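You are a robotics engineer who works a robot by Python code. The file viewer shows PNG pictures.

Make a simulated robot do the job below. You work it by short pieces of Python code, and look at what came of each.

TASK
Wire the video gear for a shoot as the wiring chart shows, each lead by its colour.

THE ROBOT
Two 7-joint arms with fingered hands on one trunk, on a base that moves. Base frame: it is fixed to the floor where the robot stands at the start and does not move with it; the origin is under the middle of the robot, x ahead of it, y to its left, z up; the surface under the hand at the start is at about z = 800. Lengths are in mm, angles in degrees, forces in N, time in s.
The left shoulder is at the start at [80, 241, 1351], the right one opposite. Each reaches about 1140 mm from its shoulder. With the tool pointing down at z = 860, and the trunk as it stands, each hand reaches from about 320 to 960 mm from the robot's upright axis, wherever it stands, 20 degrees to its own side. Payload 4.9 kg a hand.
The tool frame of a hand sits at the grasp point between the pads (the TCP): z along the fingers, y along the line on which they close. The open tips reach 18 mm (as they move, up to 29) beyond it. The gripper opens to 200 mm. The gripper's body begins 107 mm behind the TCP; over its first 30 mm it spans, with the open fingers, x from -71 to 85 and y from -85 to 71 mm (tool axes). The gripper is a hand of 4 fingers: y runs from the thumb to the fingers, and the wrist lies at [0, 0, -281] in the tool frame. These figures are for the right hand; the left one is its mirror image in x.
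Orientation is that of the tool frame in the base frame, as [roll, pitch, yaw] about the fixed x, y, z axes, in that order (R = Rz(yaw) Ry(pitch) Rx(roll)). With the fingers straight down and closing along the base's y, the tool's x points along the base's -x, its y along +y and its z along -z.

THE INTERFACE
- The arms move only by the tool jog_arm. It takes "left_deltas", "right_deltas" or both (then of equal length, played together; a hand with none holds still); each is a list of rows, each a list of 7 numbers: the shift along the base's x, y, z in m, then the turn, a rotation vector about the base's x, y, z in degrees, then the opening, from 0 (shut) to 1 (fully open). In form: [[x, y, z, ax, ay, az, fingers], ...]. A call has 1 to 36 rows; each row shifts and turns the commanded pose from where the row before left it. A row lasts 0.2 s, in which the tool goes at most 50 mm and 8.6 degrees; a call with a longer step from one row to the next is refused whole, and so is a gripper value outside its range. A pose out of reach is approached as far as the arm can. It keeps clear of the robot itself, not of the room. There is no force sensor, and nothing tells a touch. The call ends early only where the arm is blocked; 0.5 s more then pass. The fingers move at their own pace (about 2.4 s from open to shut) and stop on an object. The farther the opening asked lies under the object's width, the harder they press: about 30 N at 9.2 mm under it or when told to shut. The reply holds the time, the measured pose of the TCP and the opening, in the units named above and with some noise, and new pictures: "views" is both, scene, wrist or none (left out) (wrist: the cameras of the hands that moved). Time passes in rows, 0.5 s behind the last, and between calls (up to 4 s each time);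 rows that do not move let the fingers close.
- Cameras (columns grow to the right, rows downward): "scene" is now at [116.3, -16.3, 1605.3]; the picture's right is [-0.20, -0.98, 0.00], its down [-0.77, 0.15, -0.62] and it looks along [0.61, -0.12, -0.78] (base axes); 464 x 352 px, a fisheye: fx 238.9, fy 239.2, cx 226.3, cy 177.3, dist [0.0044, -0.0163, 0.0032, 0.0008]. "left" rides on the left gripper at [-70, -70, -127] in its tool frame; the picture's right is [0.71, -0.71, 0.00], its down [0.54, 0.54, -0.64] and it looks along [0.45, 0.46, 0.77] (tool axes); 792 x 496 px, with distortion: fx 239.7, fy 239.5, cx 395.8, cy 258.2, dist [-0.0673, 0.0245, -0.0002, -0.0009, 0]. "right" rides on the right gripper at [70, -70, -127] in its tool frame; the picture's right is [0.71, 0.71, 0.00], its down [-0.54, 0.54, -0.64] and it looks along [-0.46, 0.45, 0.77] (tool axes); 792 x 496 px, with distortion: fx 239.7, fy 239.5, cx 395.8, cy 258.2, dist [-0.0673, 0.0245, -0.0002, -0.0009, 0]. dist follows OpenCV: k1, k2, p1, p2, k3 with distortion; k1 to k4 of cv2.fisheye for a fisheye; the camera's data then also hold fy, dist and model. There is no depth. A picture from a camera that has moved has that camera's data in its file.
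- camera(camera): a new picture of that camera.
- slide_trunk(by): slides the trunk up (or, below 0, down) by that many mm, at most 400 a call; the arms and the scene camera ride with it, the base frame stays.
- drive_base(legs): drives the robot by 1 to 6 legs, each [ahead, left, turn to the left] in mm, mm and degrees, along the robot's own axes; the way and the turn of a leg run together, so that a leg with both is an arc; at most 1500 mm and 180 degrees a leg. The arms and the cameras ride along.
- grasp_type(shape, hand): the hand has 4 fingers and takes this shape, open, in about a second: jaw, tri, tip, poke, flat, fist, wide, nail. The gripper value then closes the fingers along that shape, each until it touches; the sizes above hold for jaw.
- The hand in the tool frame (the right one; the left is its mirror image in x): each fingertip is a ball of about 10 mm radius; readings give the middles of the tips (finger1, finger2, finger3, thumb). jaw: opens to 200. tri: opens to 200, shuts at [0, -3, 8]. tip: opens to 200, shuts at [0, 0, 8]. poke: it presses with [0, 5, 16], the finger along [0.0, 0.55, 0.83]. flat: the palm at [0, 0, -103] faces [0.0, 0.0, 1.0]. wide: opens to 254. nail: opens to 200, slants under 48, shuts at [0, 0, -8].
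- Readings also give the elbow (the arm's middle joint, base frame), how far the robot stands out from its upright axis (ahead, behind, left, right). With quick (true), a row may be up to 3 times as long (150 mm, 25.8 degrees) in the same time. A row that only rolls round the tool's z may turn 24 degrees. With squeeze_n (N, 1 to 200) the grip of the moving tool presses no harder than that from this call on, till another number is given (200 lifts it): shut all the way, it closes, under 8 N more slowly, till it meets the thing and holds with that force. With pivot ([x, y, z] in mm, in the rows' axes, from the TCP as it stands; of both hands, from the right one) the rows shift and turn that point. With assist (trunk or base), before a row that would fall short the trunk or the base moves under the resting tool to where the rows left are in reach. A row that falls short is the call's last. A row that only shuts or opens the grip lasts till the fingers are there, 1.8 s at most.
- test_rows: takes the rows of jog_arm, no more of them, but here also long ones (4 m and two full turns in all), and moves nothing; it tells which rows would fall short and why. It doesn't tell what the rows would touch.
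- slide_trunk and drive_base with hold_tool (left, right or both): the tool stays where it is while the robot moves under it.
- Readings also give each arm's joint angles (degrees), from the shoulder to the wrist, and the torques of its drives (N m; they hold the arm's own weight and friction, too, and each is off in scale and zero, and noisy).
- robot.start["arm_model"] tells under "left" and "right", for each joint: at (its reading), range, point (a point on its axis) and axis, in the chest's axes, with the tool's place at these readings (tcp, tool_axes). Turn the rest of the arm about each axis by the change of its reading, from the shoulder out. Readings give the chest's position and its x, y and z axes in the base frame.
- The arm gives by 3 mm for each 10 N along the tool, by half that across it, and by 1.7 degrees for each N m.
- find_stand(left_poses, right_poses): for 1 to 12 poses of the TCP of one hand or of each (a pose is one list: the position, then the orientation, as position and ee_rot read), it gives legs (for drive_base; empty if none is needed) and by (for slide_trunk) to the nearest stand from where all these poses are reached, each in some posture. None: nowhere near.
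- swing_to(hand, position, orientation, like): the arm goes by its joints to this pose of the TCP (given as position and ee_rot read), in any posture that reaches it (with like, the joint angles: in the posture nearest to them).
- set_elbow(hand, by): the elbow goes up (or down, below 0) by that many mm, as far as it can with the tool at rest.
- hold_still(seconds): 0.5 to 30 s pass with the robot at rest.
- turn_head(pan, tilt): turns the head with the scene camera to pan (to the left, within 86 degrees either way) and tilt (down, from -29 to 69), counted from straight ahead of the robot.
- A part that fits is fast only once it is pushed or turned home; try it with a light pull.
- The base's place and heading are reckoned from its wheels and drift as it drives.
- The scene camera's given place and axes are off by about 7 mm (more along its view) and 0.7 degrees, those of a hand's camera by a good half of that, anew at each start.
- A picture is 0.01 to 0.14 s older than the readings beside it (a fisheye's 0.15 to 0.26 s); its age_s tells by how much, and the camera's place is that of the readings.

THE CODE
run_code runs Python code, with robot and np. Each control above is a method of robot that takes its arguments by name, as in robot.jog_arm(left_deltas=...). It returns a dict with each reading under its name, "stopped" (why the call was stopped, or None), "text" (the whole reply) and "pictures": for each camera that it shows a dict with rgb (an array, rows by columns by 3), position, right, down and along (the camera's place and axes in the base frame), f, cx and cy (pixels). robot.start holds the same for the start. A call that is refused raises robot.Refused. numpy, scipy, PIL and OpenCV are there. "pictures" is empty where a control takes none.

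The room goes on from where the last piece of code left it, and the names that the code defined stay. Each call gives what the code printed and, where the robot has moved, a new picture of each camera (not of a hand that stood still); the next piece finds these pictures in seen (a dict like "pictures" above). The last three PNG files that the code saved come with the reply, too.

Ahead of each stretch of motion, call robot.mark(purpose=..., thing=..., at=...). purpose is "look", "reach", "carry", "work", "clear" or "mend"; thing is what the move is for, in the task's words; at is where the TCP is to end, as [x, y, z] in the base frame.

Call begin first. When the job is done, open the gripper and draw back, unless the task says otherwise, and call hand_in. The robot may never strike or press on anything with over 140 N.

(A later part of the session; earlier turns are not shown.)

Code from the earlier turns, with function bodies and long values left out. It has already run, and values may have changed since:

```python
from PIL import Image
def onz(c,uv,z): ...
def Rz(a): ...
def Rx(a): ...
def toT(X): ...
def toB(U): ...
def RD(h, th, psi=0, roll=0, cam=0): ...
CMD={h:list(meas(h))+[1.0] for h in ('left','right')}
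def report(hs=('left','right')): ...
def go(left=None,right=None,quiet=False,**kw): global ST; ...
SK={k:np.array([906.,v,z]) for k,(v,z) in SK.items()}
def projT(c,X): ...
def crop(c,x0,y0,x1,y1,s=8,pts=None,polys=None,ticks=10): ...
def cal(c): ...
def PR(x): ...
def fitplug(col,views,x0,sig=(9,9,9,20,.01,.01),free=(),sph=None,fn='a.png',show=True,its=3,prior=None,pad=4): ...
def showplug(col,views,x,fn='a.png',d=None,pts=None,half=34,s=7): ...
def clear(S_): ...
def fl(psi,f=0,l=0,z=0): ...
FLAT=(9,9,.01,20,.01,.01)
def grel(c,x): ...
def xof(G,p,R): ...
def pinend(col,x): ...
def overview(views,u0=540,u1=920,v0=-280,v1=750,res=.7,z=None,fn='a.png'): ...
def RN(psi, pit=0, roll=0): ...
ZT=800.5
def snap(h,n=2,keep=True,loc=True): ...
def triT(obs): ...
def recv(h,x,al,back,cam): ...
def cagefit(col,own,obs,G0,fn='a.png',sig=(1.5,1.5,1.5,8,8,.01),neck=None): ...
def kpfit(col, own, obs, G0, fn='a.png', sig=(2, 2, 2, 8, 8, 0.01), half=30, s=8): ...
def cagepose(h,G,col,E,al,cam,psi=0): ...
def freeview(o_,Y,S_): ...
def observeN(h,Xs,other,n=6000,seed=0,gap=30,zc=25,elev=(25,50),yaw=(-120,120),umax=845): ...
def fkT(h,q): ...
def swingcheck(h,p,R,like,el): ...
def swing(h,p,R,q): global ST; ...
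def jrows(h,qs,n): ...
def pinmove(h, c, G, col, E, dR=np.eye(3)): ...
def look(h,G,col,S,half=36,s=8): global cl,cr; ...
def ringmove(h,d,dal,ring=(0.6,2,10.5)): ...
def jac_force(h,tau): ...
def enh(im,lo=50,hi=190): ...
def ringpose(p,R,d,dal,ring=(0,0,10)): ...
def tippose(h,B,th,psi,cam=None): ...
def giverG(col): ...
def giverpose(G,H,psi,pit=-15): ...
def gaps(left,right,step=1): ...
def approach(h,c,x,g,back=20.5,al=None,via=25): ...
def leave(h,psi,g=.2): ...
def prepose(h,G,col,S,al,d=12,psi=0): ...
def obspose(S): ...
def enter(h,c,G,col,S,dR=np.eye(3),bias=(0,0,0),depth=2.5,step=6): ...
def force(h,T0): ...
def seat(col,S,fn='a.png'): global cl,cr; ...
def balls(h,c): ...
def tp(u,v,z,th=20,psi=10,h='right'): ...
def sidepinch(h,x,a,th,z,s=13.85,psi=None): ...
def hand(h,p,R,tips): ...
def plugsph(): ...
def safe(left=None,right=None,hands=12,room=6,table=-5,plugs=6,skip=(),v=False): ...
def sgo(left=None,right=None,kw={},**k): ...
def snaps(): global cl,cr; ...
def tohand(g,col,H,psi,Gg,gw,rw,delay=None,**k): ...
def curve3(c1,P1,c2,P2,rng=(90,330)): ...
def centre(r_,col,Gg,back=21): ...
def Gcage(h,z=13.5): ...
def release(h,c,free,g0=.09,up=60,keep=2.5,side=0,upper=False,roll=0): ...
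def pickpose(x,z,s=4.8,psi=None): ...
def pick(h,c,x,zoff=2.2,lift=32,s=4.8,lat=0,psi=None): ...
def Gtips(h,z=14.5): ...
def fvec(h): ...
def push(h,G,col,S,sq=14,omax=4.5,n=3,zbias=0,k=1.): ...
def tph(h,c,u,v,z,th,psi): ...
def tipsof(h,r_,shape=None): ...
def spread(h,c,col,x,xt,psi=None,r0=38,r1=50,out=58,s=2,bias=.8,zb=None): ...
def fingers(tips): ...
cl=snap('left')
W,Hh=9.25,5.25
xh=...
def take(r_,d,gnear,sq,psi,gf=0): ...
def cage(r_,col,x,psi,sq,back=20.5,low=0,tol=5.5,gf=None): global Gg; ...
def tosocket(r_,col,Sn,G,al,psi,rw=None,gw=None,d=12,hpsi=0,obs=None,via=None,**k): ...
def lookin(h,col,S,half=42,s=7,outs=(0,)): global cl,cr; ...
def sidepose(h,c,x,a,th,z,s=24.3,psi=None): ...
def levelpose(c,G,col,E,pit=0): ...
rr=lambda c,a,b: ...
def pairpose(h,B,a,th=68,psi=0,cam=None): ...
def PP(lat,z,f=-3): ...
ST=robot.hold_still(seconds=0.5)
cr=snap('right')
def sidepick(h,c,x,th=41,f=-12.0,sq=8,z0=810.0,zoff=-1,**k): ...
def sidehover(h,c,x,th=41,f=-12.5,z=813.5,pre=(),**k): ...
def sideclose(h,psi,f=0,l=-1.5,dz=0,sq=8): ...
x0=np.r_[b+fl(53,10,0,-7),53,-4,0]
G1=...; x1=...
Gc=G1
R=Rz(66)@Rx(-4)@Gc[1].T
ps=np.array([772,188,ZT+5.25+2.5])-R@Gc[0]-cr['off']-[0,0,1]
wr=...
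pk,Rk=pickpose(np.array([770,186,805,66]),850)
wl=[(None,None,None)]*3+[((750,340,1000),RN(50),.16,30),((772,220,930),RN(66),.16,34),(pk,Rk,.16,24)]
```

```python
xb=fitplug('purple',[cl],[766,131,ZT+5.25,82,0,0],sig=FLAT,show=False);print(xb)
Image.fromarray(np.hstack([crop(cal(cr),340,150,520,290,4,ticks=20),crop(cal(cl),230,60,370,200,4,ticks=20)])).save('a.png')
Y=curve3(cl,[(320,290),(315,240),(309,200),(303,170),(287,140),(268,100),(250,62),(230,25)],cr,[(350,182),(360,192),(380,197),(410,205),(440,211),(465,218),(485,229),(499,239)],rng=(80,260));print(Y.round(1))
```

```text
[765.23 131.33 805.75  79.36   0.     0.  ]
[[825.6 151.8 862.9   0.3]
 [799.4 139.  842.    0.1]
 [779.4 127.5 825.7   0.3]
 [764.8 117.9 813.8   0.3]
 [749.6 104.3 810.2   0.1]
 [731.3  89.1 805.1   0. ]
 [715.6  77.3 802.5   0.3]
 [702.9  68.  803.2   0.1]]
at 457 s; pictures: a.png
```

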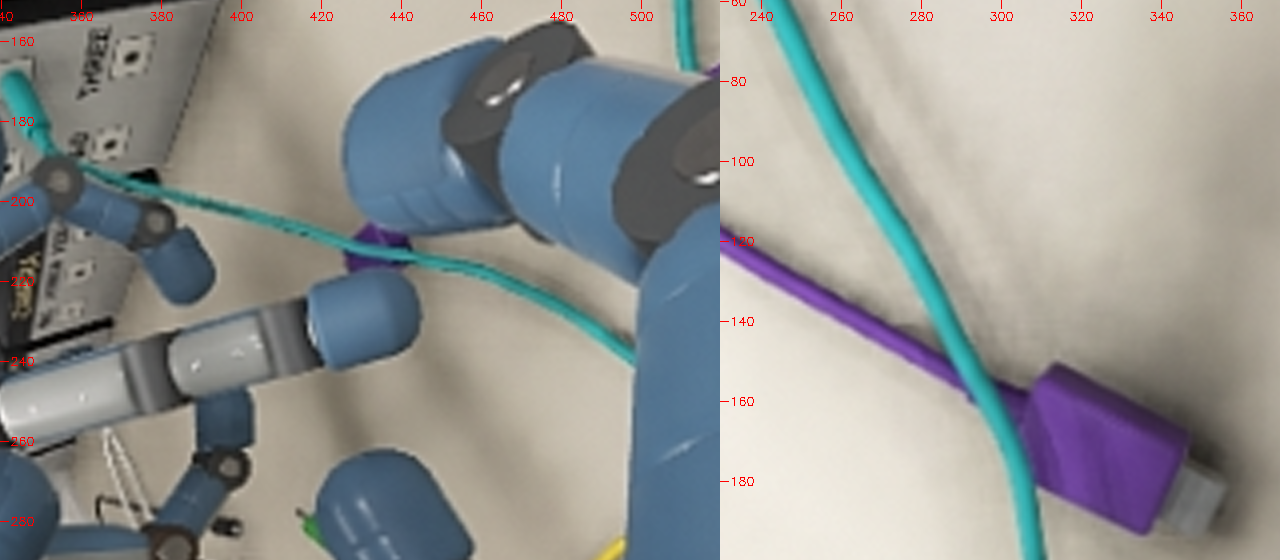

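```python
Rn=RN(76,0,5);t=tipsof('left',56)[1];off=np.array([1.5,0,1.5]);F2=lambda u,v,z:np.array([u,v,z])-Rn@t-off
pk,Rk=pickpose(xb,846)
wr=[((665,-70,972),RD('right',60,30,0,90),.4,25)]
wl=[(CMD['left'][0]+[-10,-10,45],RN(70),.3,25),(F2(800,98,875),Rn,.46,28),(F2(796,100,826),Rn,.46,18),(F2(790,168,824),Rn,.46,17),(F2(772,205,813),Rn,.46,15),(F2(742,236,812.5),Rn,.46,15)]
robot.mark(purpose='mend',thing='teal cord, swept off the purple plug',at=toB(wl[-1][0]).tolist())
sgo(left=wl,right=wr,kw=dict(quiet=True))
wl=[(F2(745,230,845),Rn,.4,18),(pk+[-25,30,18],Rk,.2,28),(pk,Rk,.16,18)]
robot.mark(purpose='reach',thing='purple plug',at=toB(pk).tolist())
sgo(left=wl,kw=dict(quiet=True));C=snaps()
overview([cl],u0=640,u1=900,v0=-20,v1=320,res=.3,fn='a.png');
```

```text
{'l:table': (-0.6, 18, 18)} 19 rows
Traceback (most recent call last):
  File "code251", line 6, in <module>
    sgo(left=wl,right=wr,kw=dict(quiet=True))
    ~~~^^^^^^^^^^^^^^^^^^^^^^^^^^^^^^^^^^^^^^
  File "code151", line 35, in sgo
    safe(left,right,**k);return go(left=left,right=right,**kw)
    ~~~~^^^^^^^^^^^^^^^^
  File "code151", line 33, in safe
    if bad: raise RuntimeError(str(bad))
            ^^^^^^^^^^^^^^^^^^^^^^^^^^^^
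RuntimeError: {'reach': 'right hand would fall short: row 1, 2, 3 (row 1: joint 4 at its end (1 is at the shoulder); short by 6.0 mm and 0.0 degrees; the last pose is in reach with the trunk moved by 50.0 mm; with assist the robot looks for a place from which the rows are in reach)\nleft fingertips at the last pose, as now b'}
at 457 s; pictures: scene
```

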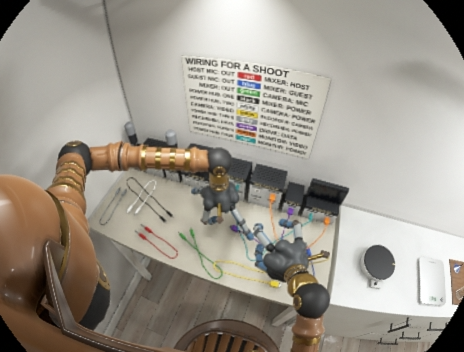

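```python
wr=[((712,-75,955),RD('right',62,30,0,90),.4,25)]
wl=[(CMD['left'][0]+[-10,-10,45],RN(70),.3,25),(F2(800,98,875),Rn,.46,28),(F2(796,100,826),Rn,.46,18),(F2(790,168,824),Rn,.46,17),(F2(772,205,813),Rn,.46,15),(F2(742,236,812.8),Rn,.46,15)]
robot.mark(purpose='mend',thing='teal cord, swept off the purple plug',at=toB(wl[-1][0]).tolist())
sgo(left=wl,right=wr,kw=dict(quiet=True))
wl=[(F2(745,230,845),Rn,.4,18),(pk+[-25,30,18],Rk,.2,28),(pk,Rk,.16,18)]
robot.mark(purpose='reach',thing='purple plug',at=toB(pk).tolist())
sgo(left=wl,kw=dict(quiet=True));C=snaps()
overview([cl],u0=640,u1=900,v0=-20,v1=320,res=.3,fn='a.png');
```

```text
{'l:table': (-0.3, 18, 18), 'b:hands': (16.5, 4, 3, 18)} 19 rows
{'l:table': (19.6, 0, 18)} 9 rows
left off [-0.64 -2.25  1.21] [-0.41  0.13 -0.24] 3 sockets
right off [-0.35 -1.12  0.1 ] [-0.17  0.18 -0.28] 4 sockets
at 464 s; pictures: scene, right, left, a.png
```

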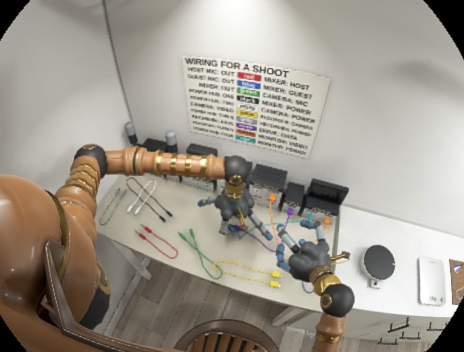

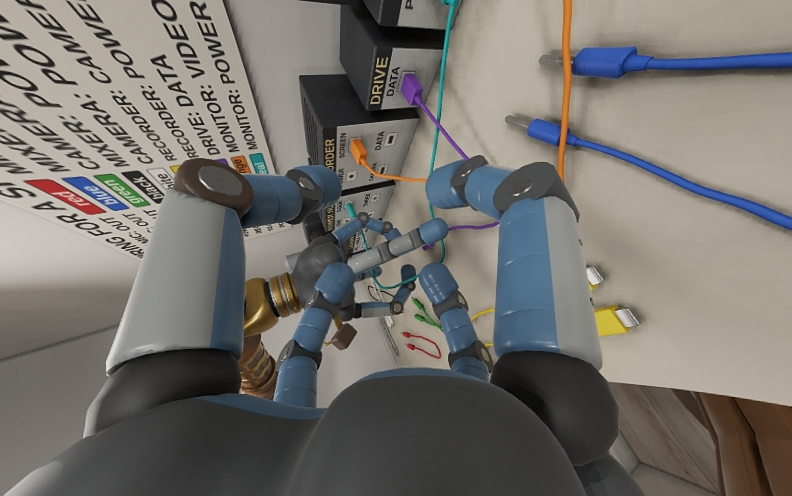

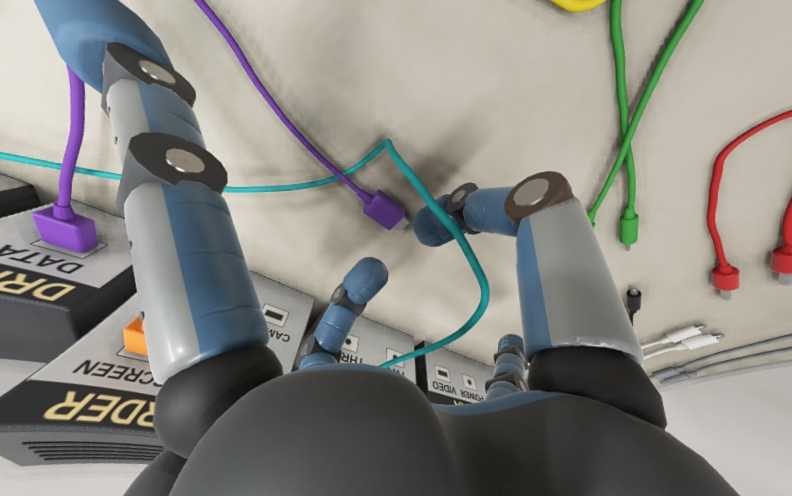

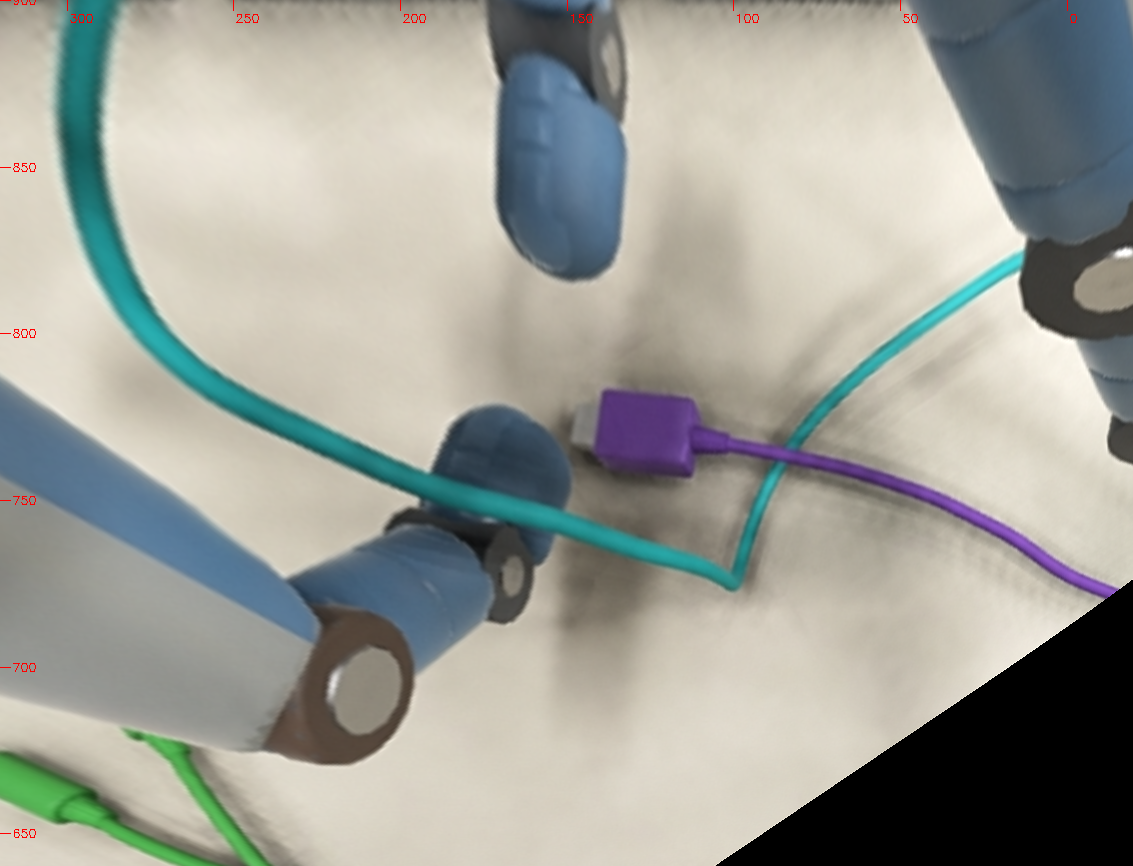

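```python
Image.fromarray(crop(cal(cr),330,180,480,320,7,ticks=10)).save('a.png')
Y=curve3(cl,[(395,362),(440,345),(475,318),(485,290),(472,250),(450,225),(425,198),(400,163),(388,143),(365,163),(335,181),(280,188)],cr,[(352,208),(358,228),(364,250),(369,272),(380,286),(398,287),(415,280),(432,268),(442,255),(441,243),(435,225),(431,200)],rng=(60,260));print(Y.round(1));print(balls('left',cl).round(1))
```

```text
[[813.1 166.4 899.9   0.1]
 [772.6 168.7 906.4   0.1]
 [748.8 172.4 901.7   0.2]
 [733.8 164.9 897.7   0.1]
 [724.5 150.2 887.1   0.1]
 [719.1 130.9 889.8   0.1]
 [714.6 113.7 892.4   0.1]
 [731.1 114.7 807.8   0.1]
 [711.3  94.3 868.6   0.1]
 [746.2  95.1 803.    0.1]
 [769.5  83.  804.5   0.2]
 [790.8  52.2 815.1   0.2]]
[[739.   -2.6 859.3]
 [791.3 132.6 854.1]
 [793.8 282.  859. ]
 [740.6 143.5 855.1]]
at 464 s; pictures: a.png
```

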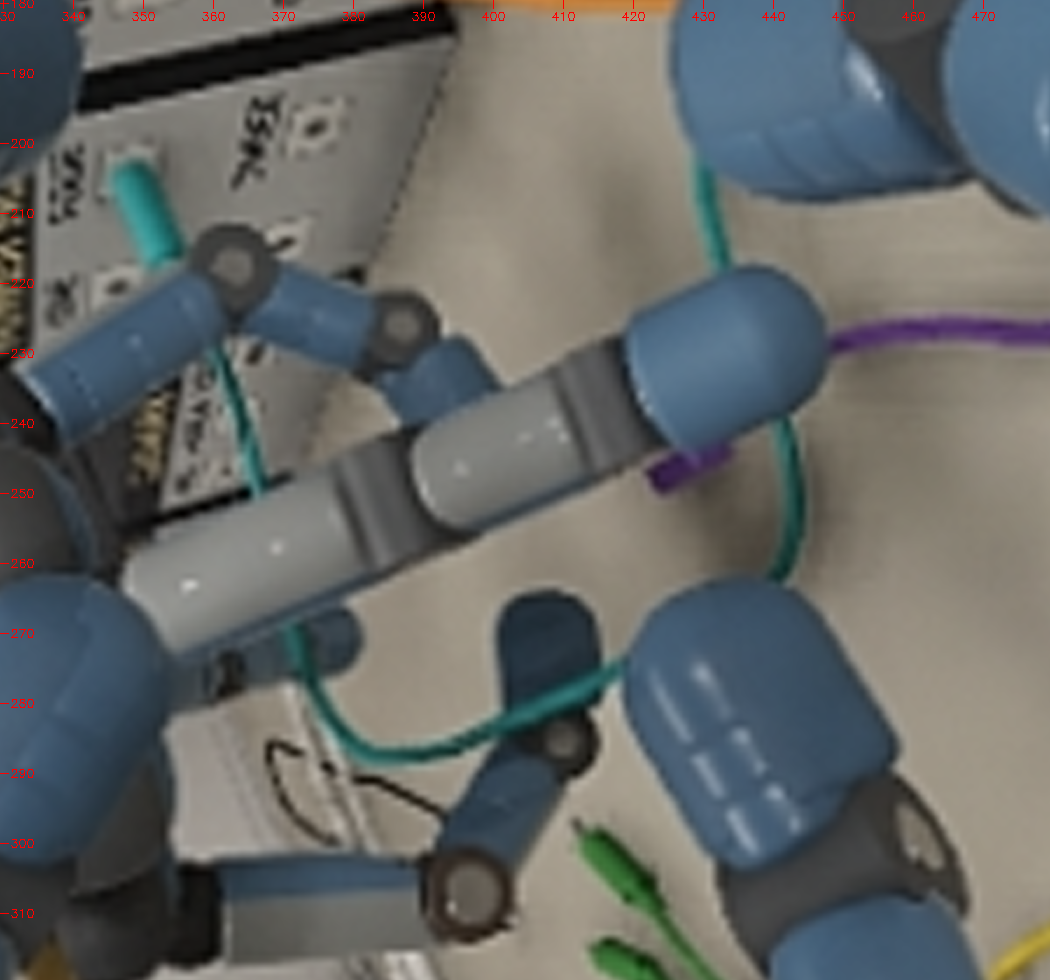

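```python
p,R,g=CMD['left']
robot.mark(purpose='mend',thing='teal cord, let off the thumb',at=toB(p+[-25,30,45]).tolist())
sgo(left=[(p+[-14,14,-6],R,.3,12),(p+[-30,30,0],R,.3,14),(p+[-25,30,45],R,.2,22)],kw=dict(quiet=True));C=snaps()
overview([cl],u0=640,u1=900,v0=-20,v1=320,res=.35,fn='a.png');
```

```text
{} 7 rows
left off [-3.21 -3.75  3.44] [-0.47  0.07 -0.33] 6 sockets
right off [-0.07 -0.8  -0.39] [-0.16  0.16 -0.32] 5 sockets
at 466 s; pictures: scene, left, a.png
```

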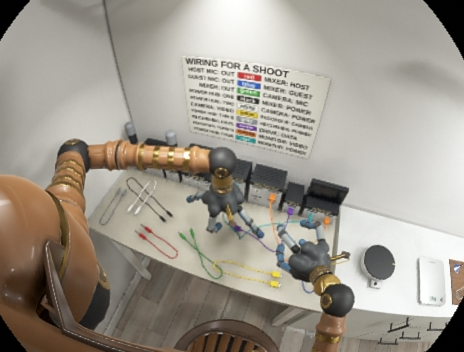

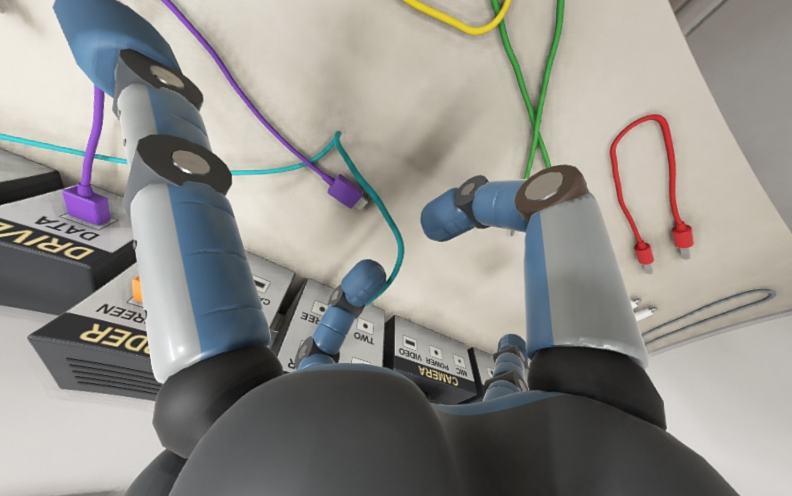

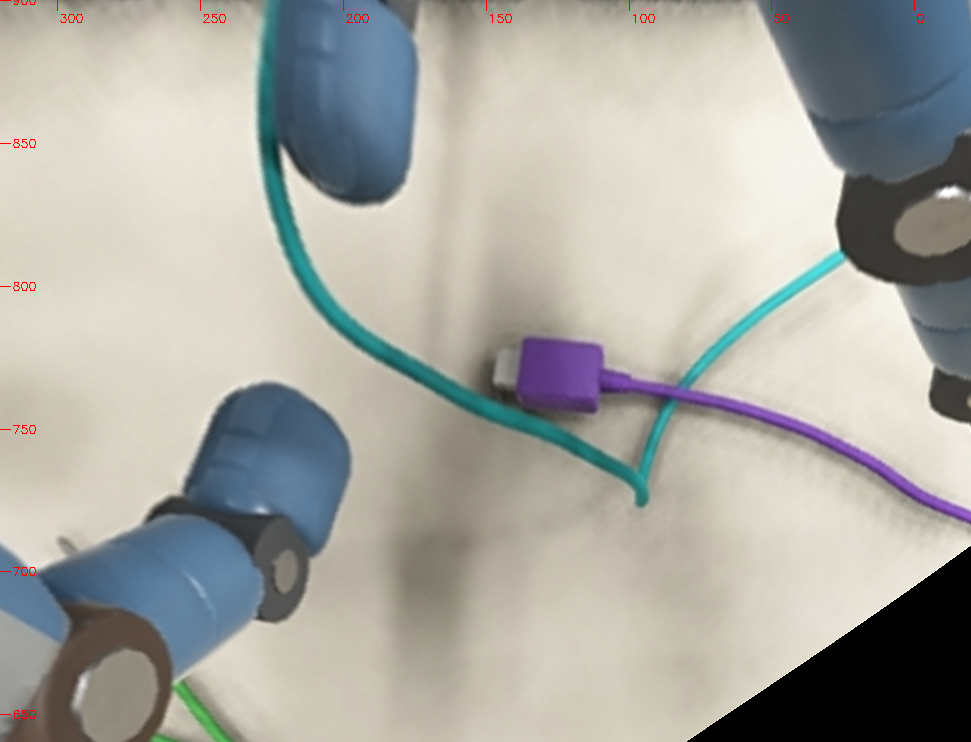

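```python
xb=fitplug('purple',[cl],[768,125,ZT+5.25,85,0,0],sig=FLAT,show=False);print(xb)
pk,Rk=pickpose(xb,826);p,R,g=CMD['left']
robot.mark(purpose='reach',thing='purple plug',at=toB(pickpose(xb,802)[0]).tolist())
sgo(left=[(p+[8,-10,22],None,.15,25),(pk+[4,0,88],Rk,.15,25),(pk+[2,0,25],Rk,.15,21),(pk,Rk,.15,12)],kw=dict(quiet=True));C=snaps()
xb=fitplug('purple',[cl],xb,sig=FLAT,fn='a.png');print(xb)
```

```text
[768.46 123.49 805.75  82.21  -0.    -0.  ]
{} 11 rows
left off [-0.64 -0.74 -0.09] [-0.27  0.3  -0.32] 1 sockets
right off [-0.1  -0.96 -0.26] [-0.15  0.15 -0.32] 5 sockets
[770.52 123.76 805.75  80.61  -0.    -0.  ]
at 469 s; pictures: scene, left, a.png
```

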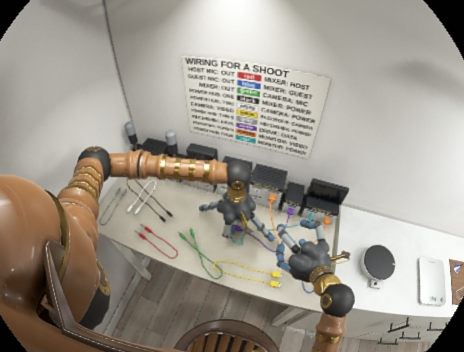

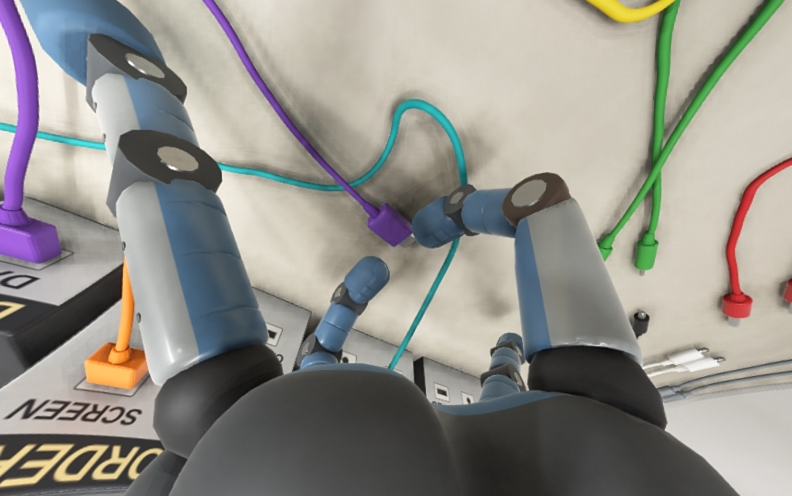

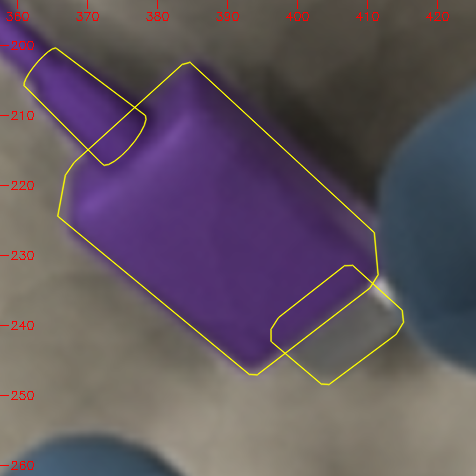

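```python
report(['left']);print(toT(onz(cal(cl),[[463,180],[452,250],[440,280]],803)).round())
gp=pick('left',cl,xb,zoff=1.0);print(gp);C=snaps()
Gg=giverG('purple');x=fitplug('purple',[cl],xof(Gg,*cl['tcp']),sig=(3,1,.5,10,3,.01),fn='a.png');print(grel(cl,x))
```

```text
left pos [767.66 132.42 826.2 ] err [-2.03 -0.04  0.2 ] rot [-0.26  0.34 -0.31] gap 30.6 q [  49.    70.2 -109.5  114.4   63.9  -81.4   63. ] el [ 600.27  502.25 1188.1 ]
[[715. 143. 803.]
 [760. 178. 803.]
 [791. 194. 803.]]
gap 14.4 [[-127.0, 0.8, 2.0], [-0.3, 17.7, -7.5], [132.3, 0.0, -1.0], [-0.5, -16.8, -7.3]]
14.5
left off [ 0.77 -1.89  1.75] [-0.4   0.05 -0.05] 2 sockets
right off [ 0.13 -0.85 -0.16] [-0.16  0.19 -0.3 ] 4 sockets
(array([-8.46,  1.2 , -3.04]), array([[ 0.98,  0.13,  0.14],
       [ 0.13, -0.99,  0.02],
       [ 0.14, -0.  , -0.99]]))
at 473 s; pictures: scene, left, a.png
```

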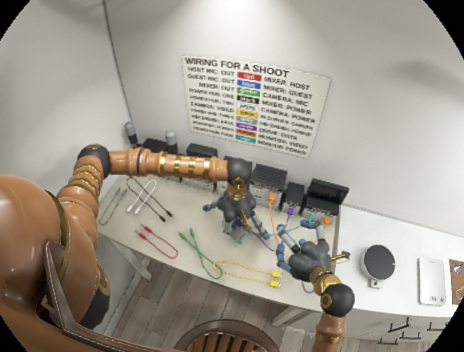

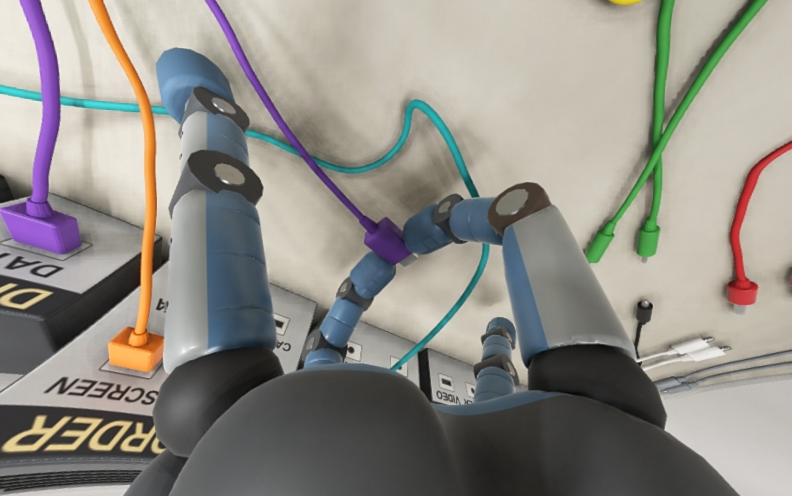

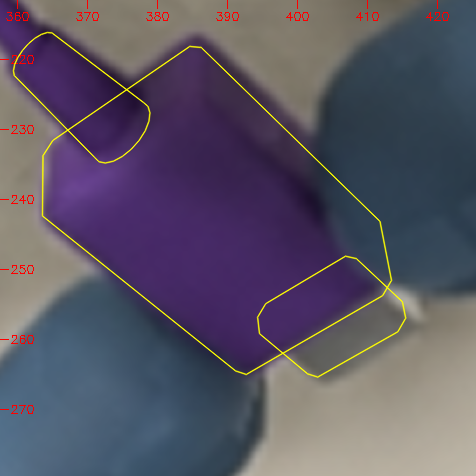

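```python
H,psi=np.array([788,-22,1008.]),13;p=CMD['left'][0]
xh=tohand('left','purple',H,psi,Gg,[(p+[0,-3,30],None,0,12),(p+[8,-35,150],RN(66),0,30),((800,20,1050),RN(32,-5),0,25)],[((712,-125,935),RD('right',68,18,0,90),.4,22,5)],hands=10)
Image.fromarray(np.hstack([enh(crop(cal(c),*(projT(cal(c),xh[:3])[0].astype(int)+[[-34,-34],[34,34]]).ravel(),9),10,170) for c in (cl,cr)])).save('b.png')
```

```text
{'l:rec': (18.5, 19, 36), 'b:hands': (-6.8, 8, 0, 38)} 20 rows
{'l:rec': (18.5, 20, 36), 'b:hands': (-6.8, 8, 0, 38)} 21 rows
{'l:rec': (18.5, 21, 36), 'b:hands': (-6.8, 8, 0, 38)} 22 rows
{'l:rec': (18.5, 22, 36), 'b:hands': (-6.8, 8, 0, 38)} 23 rows
{'l:rec': (18.5, 23, 36), 'b:hands': (-6.8, 8, 0, 38)} 24 rows
Traceback (most recent call last):
  File "code257", line 2, in <module>
    xh=tohand('left','purple',H,psi,Gg,[(p+[0,-3,30],None,0,12),(p+[8,-35,150],RN(66),0,30),((800,20,1050),RN(32,-5),0,25)],[((712,-125,935),RD('right',68,18,0,90),.4,22,5)],hands=10)
  File "code154", line 9, in tohand
    try: safe(**w,**k);break
         ~~~~^^^^^^^^^
  File "code151", line 33, in safe
    if bad: raise RuntimeError(str(bad))
            ^^^^^^^^^^^^^^^^^^^^^^^^^^^^
RuntimeError: {('b', 'hands'): (-6.8, 8, 0, 38)}
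at 473 s; pictures: scene
```

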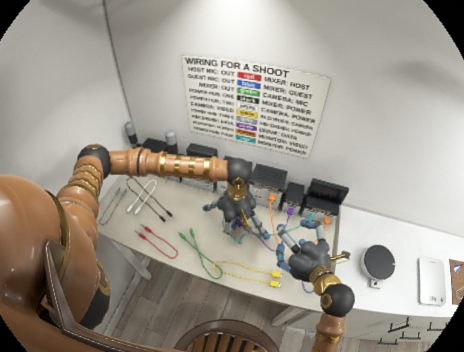

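```python
xh=tohand('left','purple',H,psi,Gg,[(p+[0,0,30],None,0,12),(p+[18,-12,150],RN(80),0,30),((795,85,1045),RN(55,-8),0,25),((797,25,1050),RN(30,-10),0,25)],[((715,-120,930),RD('right',68,18,0,90),.4,22,5)],hands=10,delay=7)
Image.fromarray(np.hstack([enh(crop(cal(c),*(projT(cal(c),xh[:3])[0].astype(int)+[[-34,-34],[34,34]]).ravel(),9),10,170) for c in (cl,cr)])).save('b.png')
```

```text
{'l:rec': (18.5, 20, 36), 'b:hands': (21.6, 20, 5, 58)} 21 rows
left pos [ 797.77  -21.11 1004.7 ] err [ 2.01 -0.9   1.94] rot [-0.26  0.25 -0.15] gap 14.7 q [ 27.3  79.1 -89.2 100.5  94.5 -93.5  -3.2] el [ 708.16  380.01 1266.5 ]
right pos [ 705.24  -40.01 1007.8 ] err [-0.5   0.98 -1.92] rot [ 0.18  0.11 -0.13] gap 80.1 q [ -5.1 -37.6 -24.7 136.2 -55.9 -13.9 -94.9] el [  49.26 -270.03  971.9 ]
left off [ 1.14 -0.35  0.6 ] [-0.22  0.19 -0.13] 3 sockets
right off [-0.39  0.23 -1.55] [ 0.18  0.06 -0.2 ] 3 sockets
plug [ 789.82  -22.84 1010.53    9.12  -12.58    0.61] in giver [-9.03  0.66 -4.97] 14.7
at 480 s; pictures: scene, right, left, a.png, b.png
```

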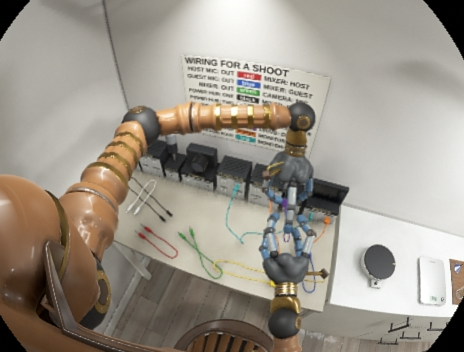

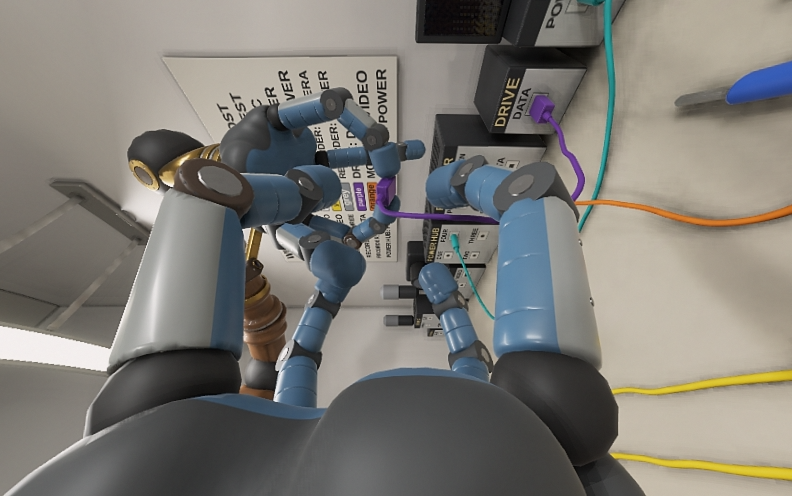

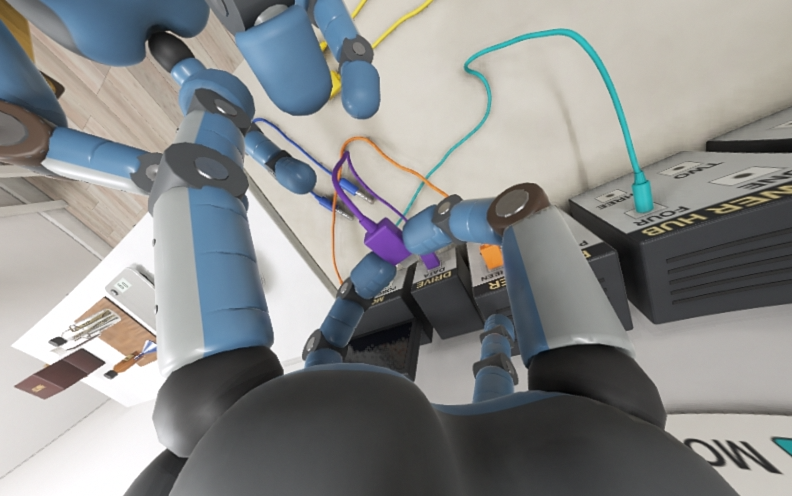

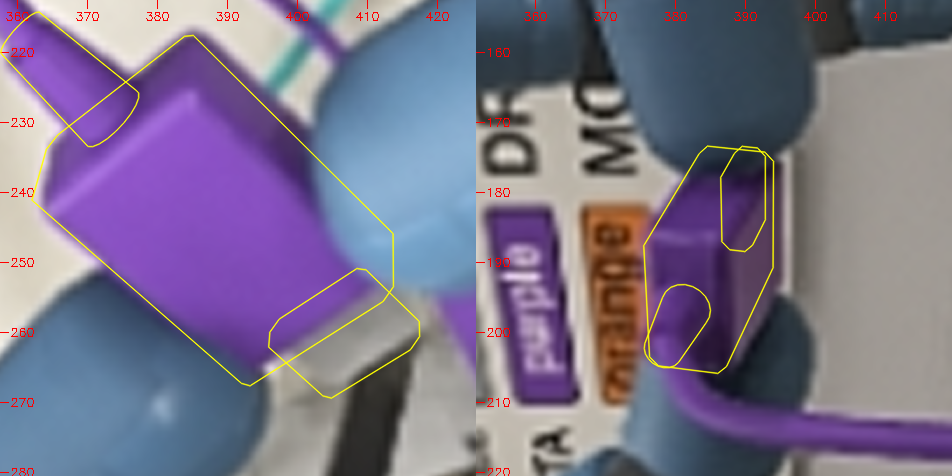

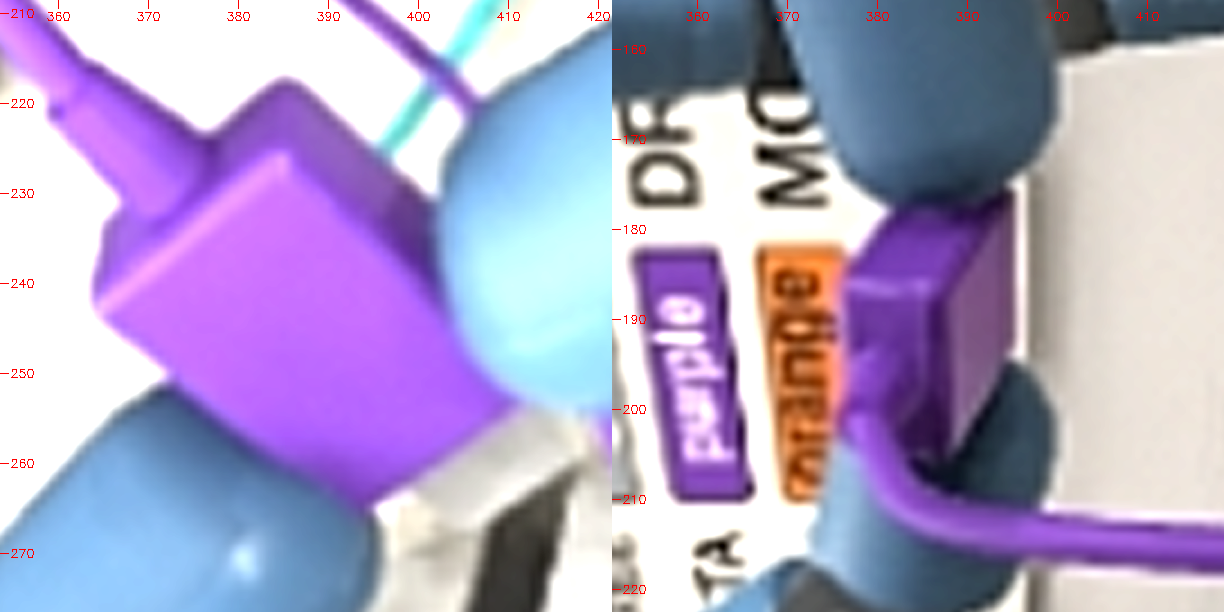

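```python
Y=curve3(cr,[(383,209),(400,214),(430,216),(460,218),(490,220)],cl,[(360,220),(347,205),(337,188),(334,172),(340,160),(347,152)])
p,R=cr['tcp'];Z=(Y[:,:3]-p)@R;print(np.c_[(Z[:,0]-Z[:,1])/2**.5,(Z[:,0]+Z[:,1])/2**.5,Z[:,2],Y[:,3]].round(1))
assert np.abs((Z[:3,0]-Z[:3,1])/2**.5).max()<12
cage('right','purple',xh,11,7,gf=0)
C=snaps();showplug('purple',[cl,cr],xof(Gg,*cl['tcp']),fn='b.png',half=50,s=6);
```

```text
[[ 1.6 -2.9 47.3  0.1]
 [ 3.7 10.7 35.5  0.2]
 [ 7.6 32.5 25.9  0.2]
 [ 9.4 53.1 20.3  0.2]
 [10.4 73.3 16.3  0.2]]
{'b:hands': (1.7, 4, 56, 18)} 5 rows
left off [ 1.05 -0.11  0.81] [-0.2   0.08 -0.14] 3 sockets
right off [ 0.03  1.67 -0.43] [-0.21 -0.11  0.15] 1 sockets
ring error [ 1.45 -0.11  0.74] [[25.1, 0.3, 7.1], [-0.9, 23.6, 7.7], [-24.5, 0.3, 7.4], [0.1, -26.0, 7.4]]
cage [[20.1, -0.3, 9.0], [1.2, 19.9, 9.3], [-17.8, -0.4, 8.5], [0.6, -18.1, 9.0]]
[20.1 19.9 17.8 18.1] 16.2
left off [ 1.23 -0.12  0.92] [-0.22  0.08 -0.16] 3 sockets
right off [ 0.73  1.88 -0.93] [-0.13 -0.03  0.14] 1 sockets
at 484 s; pictures: scene, right, a.png, b.png
```

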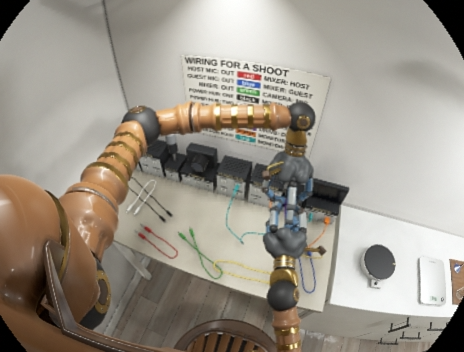

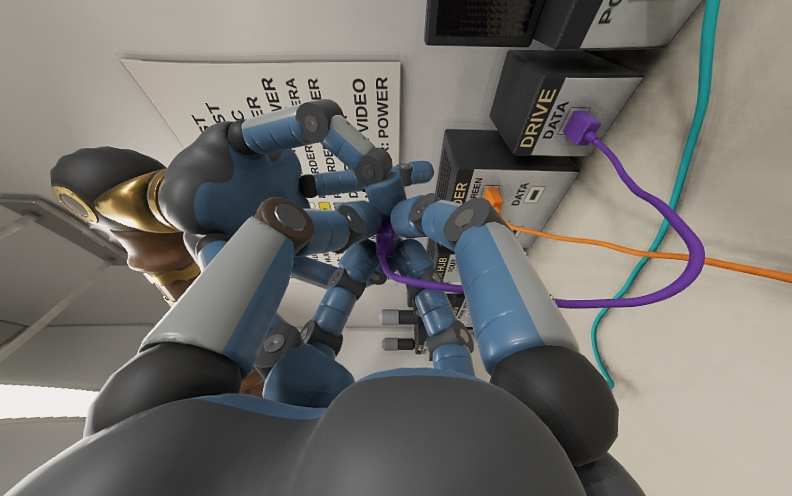

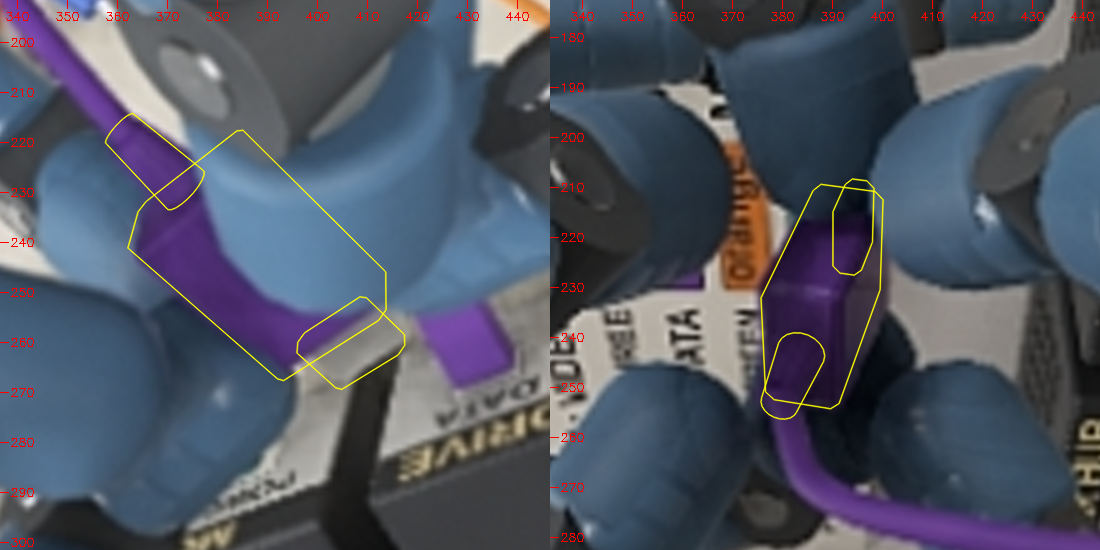

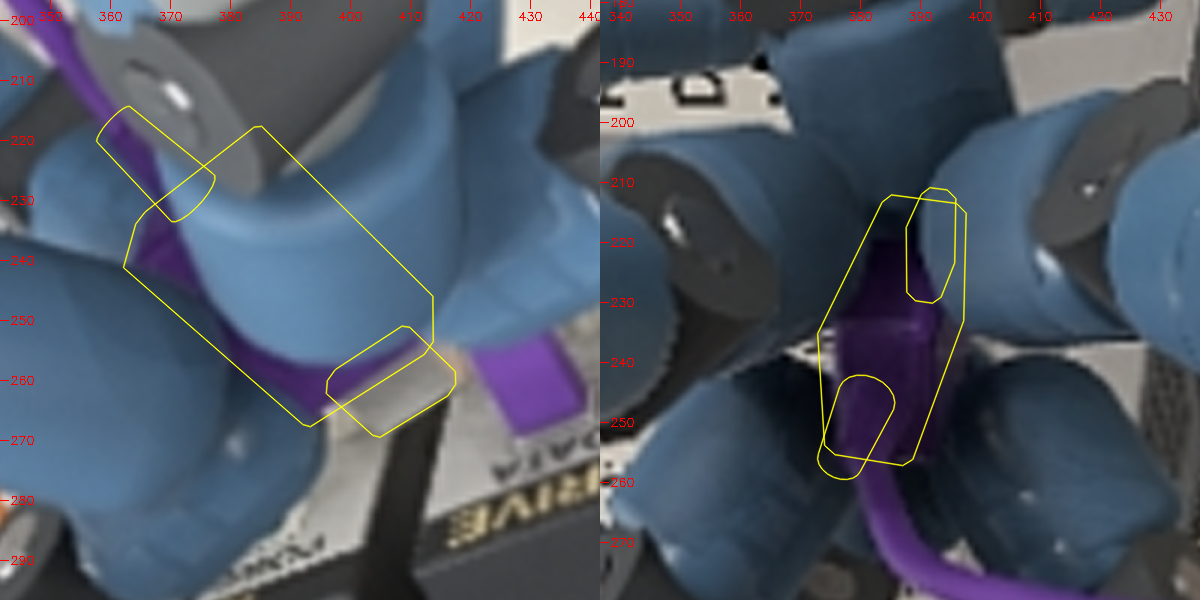

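```python
Gc=Gtips('right',15.5);Sx=SK['rDATA'];pe,Re_=prepose('right',Gc,'purple',Sx,13,11)
rw=[(None,None,None)]*7+[((772,20,985),RD('right',86,10,0,90),None,18,4),((790,72,905),RD('right',76,4,0,90),None,24,5),(pe+[-48,38,12],RD('right',75,2,0,90),None,18,5)]
pL,RL=obspose(Sx);p0=CMD['left'][0]+fl(13,38,0,55)
gw=[(p0+[-6,20,22],RN(4,-10),None,22),((790,150,1085),RN(-35,0),None,28),((768,235,1035),RN(-90,0),None,28),(pL+[0,15,50],RN(-118,0,4),None,30),(pL,RL,None,18)]
x=tosocket('right','purple','rDATA',Gc,13,13,rw=rw,gw=gw,d=11,via=[-30,0,4]);T0=np.array(ST['right_joint torques'])
```

```text
cage [[20.0, 1.1, 9.0], [0.7, 19.0, 9.2], [-18.2, 0.2, 7.9], [-0.2, -16.7, 8.3]]
{'l:back': (17.7, 0, 36), 'r:table': (-1.9, 23, 12), 'r:plugs': (14.2, 23, 58), 'b:hands': (6.9, 18, 36, 78)} 24 rows
{'l:back': (17.7, 2, 36), 'r:table': (-1.9, 23, 12), 'r:plugs': (14.2, 23, 58)} 24 rows
left pos [761.14 229.56 903.4 ] err [2.24 0.69 2.47] rot [ 0.3  -0.09 -0.3 ] gap 38.6 q [  65.5   76.9 -107.   126.7   64.3  -79.6 -150.2] el [ 513.1   593.19 1236.9 ]
right pos [857.92  26.78 847.6 ] err [ 0.98  1.72 -1.12] rot [0.31 0.24 0.07] gap 15.9 q [  1.5  -8.3 -41.5 103.4 -67.7 -43.3 -70.4] el [ 257.07 -237.14  905.1 ]
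left off [2.07 0.75 2.15] [ 0.35 -0.04 -0.35] 2 sockets
right off [ 0.56  2.01 -1.68] [0.18 0.23 0.03] 3 sockets
plug [872.25  26.91 842.08   0.07 -13.23   0.19] pin-socket [-10.48   2.06  -1.83]
[[17.2, 3.3, 8.0], [1.7, 15.2, 7.0], [-14.7, -1.9, 7.4], [0.2, -15.8, 7.1]] [0.37, 14.2, -0.76, 18.21, -2.17, 0.96, -0.34]
at 492 s; pictures: scene, right, left, a.png
```

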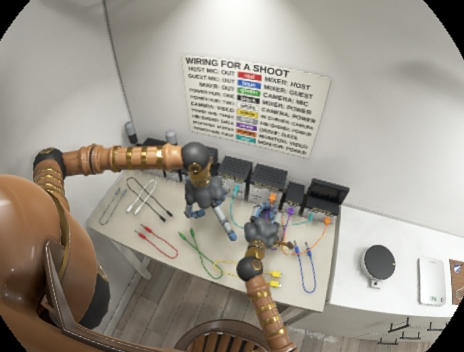

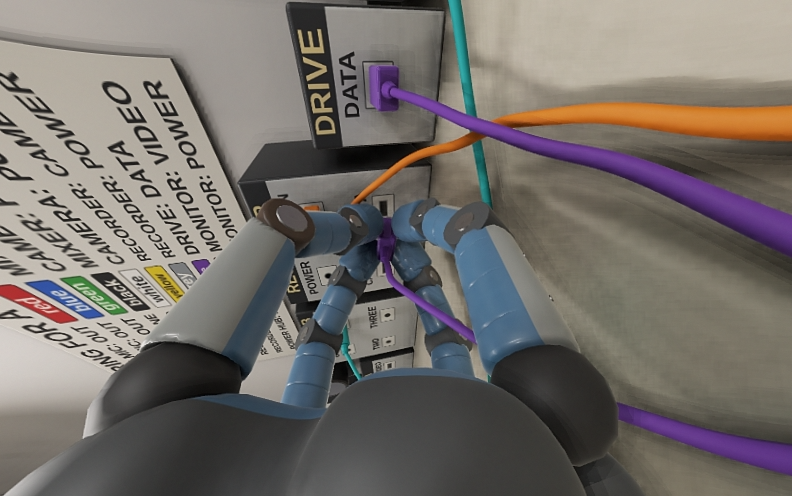

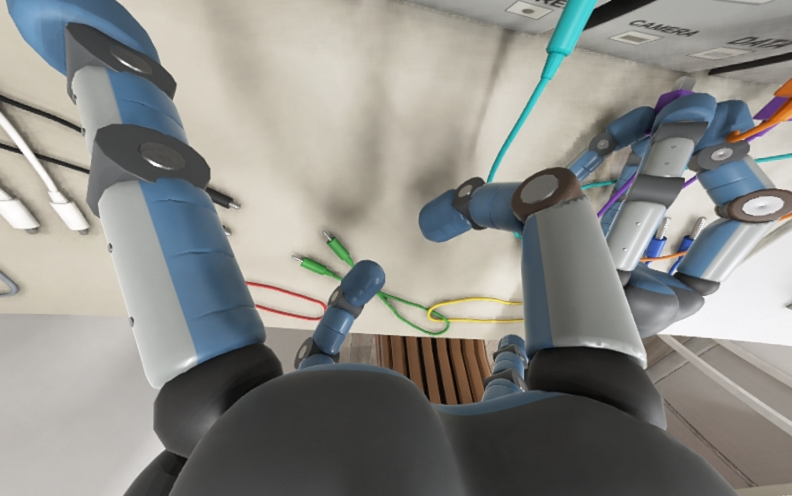

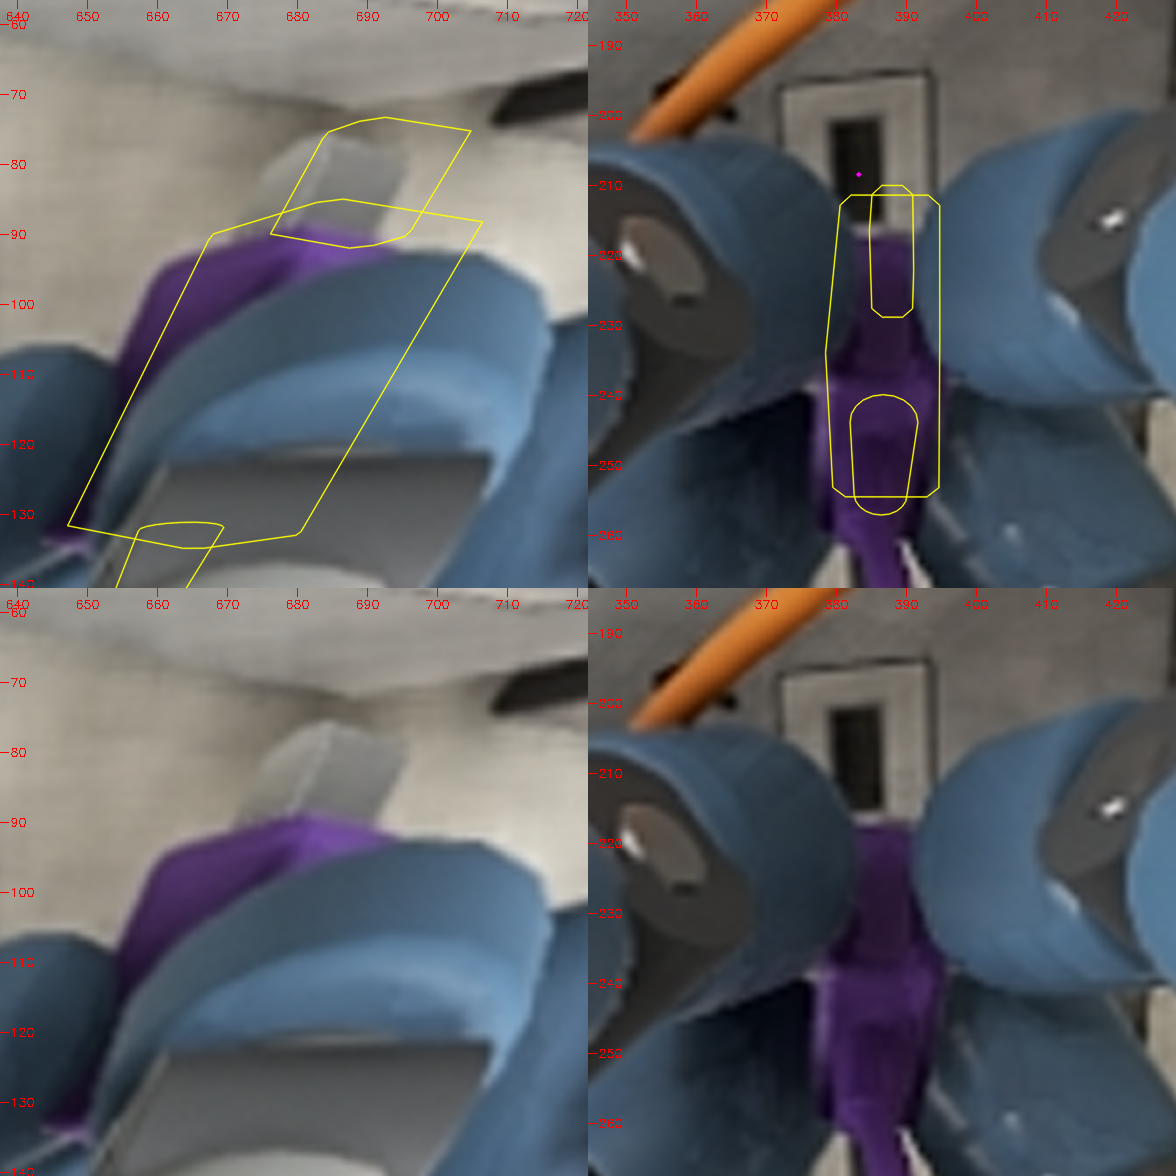

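```python
x1,G1=kpfit('purple',cr,[(cl,(0,W,Hh),(680.5,89),.8),(cl,(0,W,-Hh),(660.3,94.8),.8),(cl,(-27.5,W,-Hh),(643.3,134),.9),(cl,(7,6,2.25),(685.5,77.5),.8),(cl,(7,-6,2.25),(696,79.7),.9),(cr,(0,-W,0),(387.5,217.3),1),(cr,(-27.5,-W,Hh),(377.5,237.7),.6),(cr,(-27.5,-W,-Hh),(394.7,237.7),.6),(cr,(-27.5,W,-Hh),(392.5,261),1),(cr,(-27.5,W,Hh),(378.5,260.5),1)],Gc,sig=(2,3,2,6,6,5),half=40,s=8)
print(pinend('purple',x1)-Sx,clear(hand('right',*cr['tcp'],np.array(ST['right_fingertips'])))['table'],(balls('right',cr)-x1[:3])@PR(x1))
```

```text
res [-0.13 -0.33  0.18 -0.45 -0.19  0.2  -0.6   0.36  0.7   0.27  0.05  0.09  0.35 -0.26 -0.23  0.3   0.05 -0.15 -0.35 -0.27] plug [869.96  30.25 843.32   2.64 -13.62   4.47] 
 in hand: centre [-1.69  2.79 12.99] axis [-2.57  3.59 99.9 ] pin end [-2.25  3.57 34.72] | pin at [891.07  31.22 838.2 ]
[-12.83   6.34  -0.73] (np.float64(-7.434680001826223), 12) [[ -5.45 -13.63 -12.91]
 [ -5.63   5.9  -11.62]
 [ -5.42   6.91  12.05]
 [ -6.6  -13.42  12.65]]
at 492 s; pictures: a.png
```

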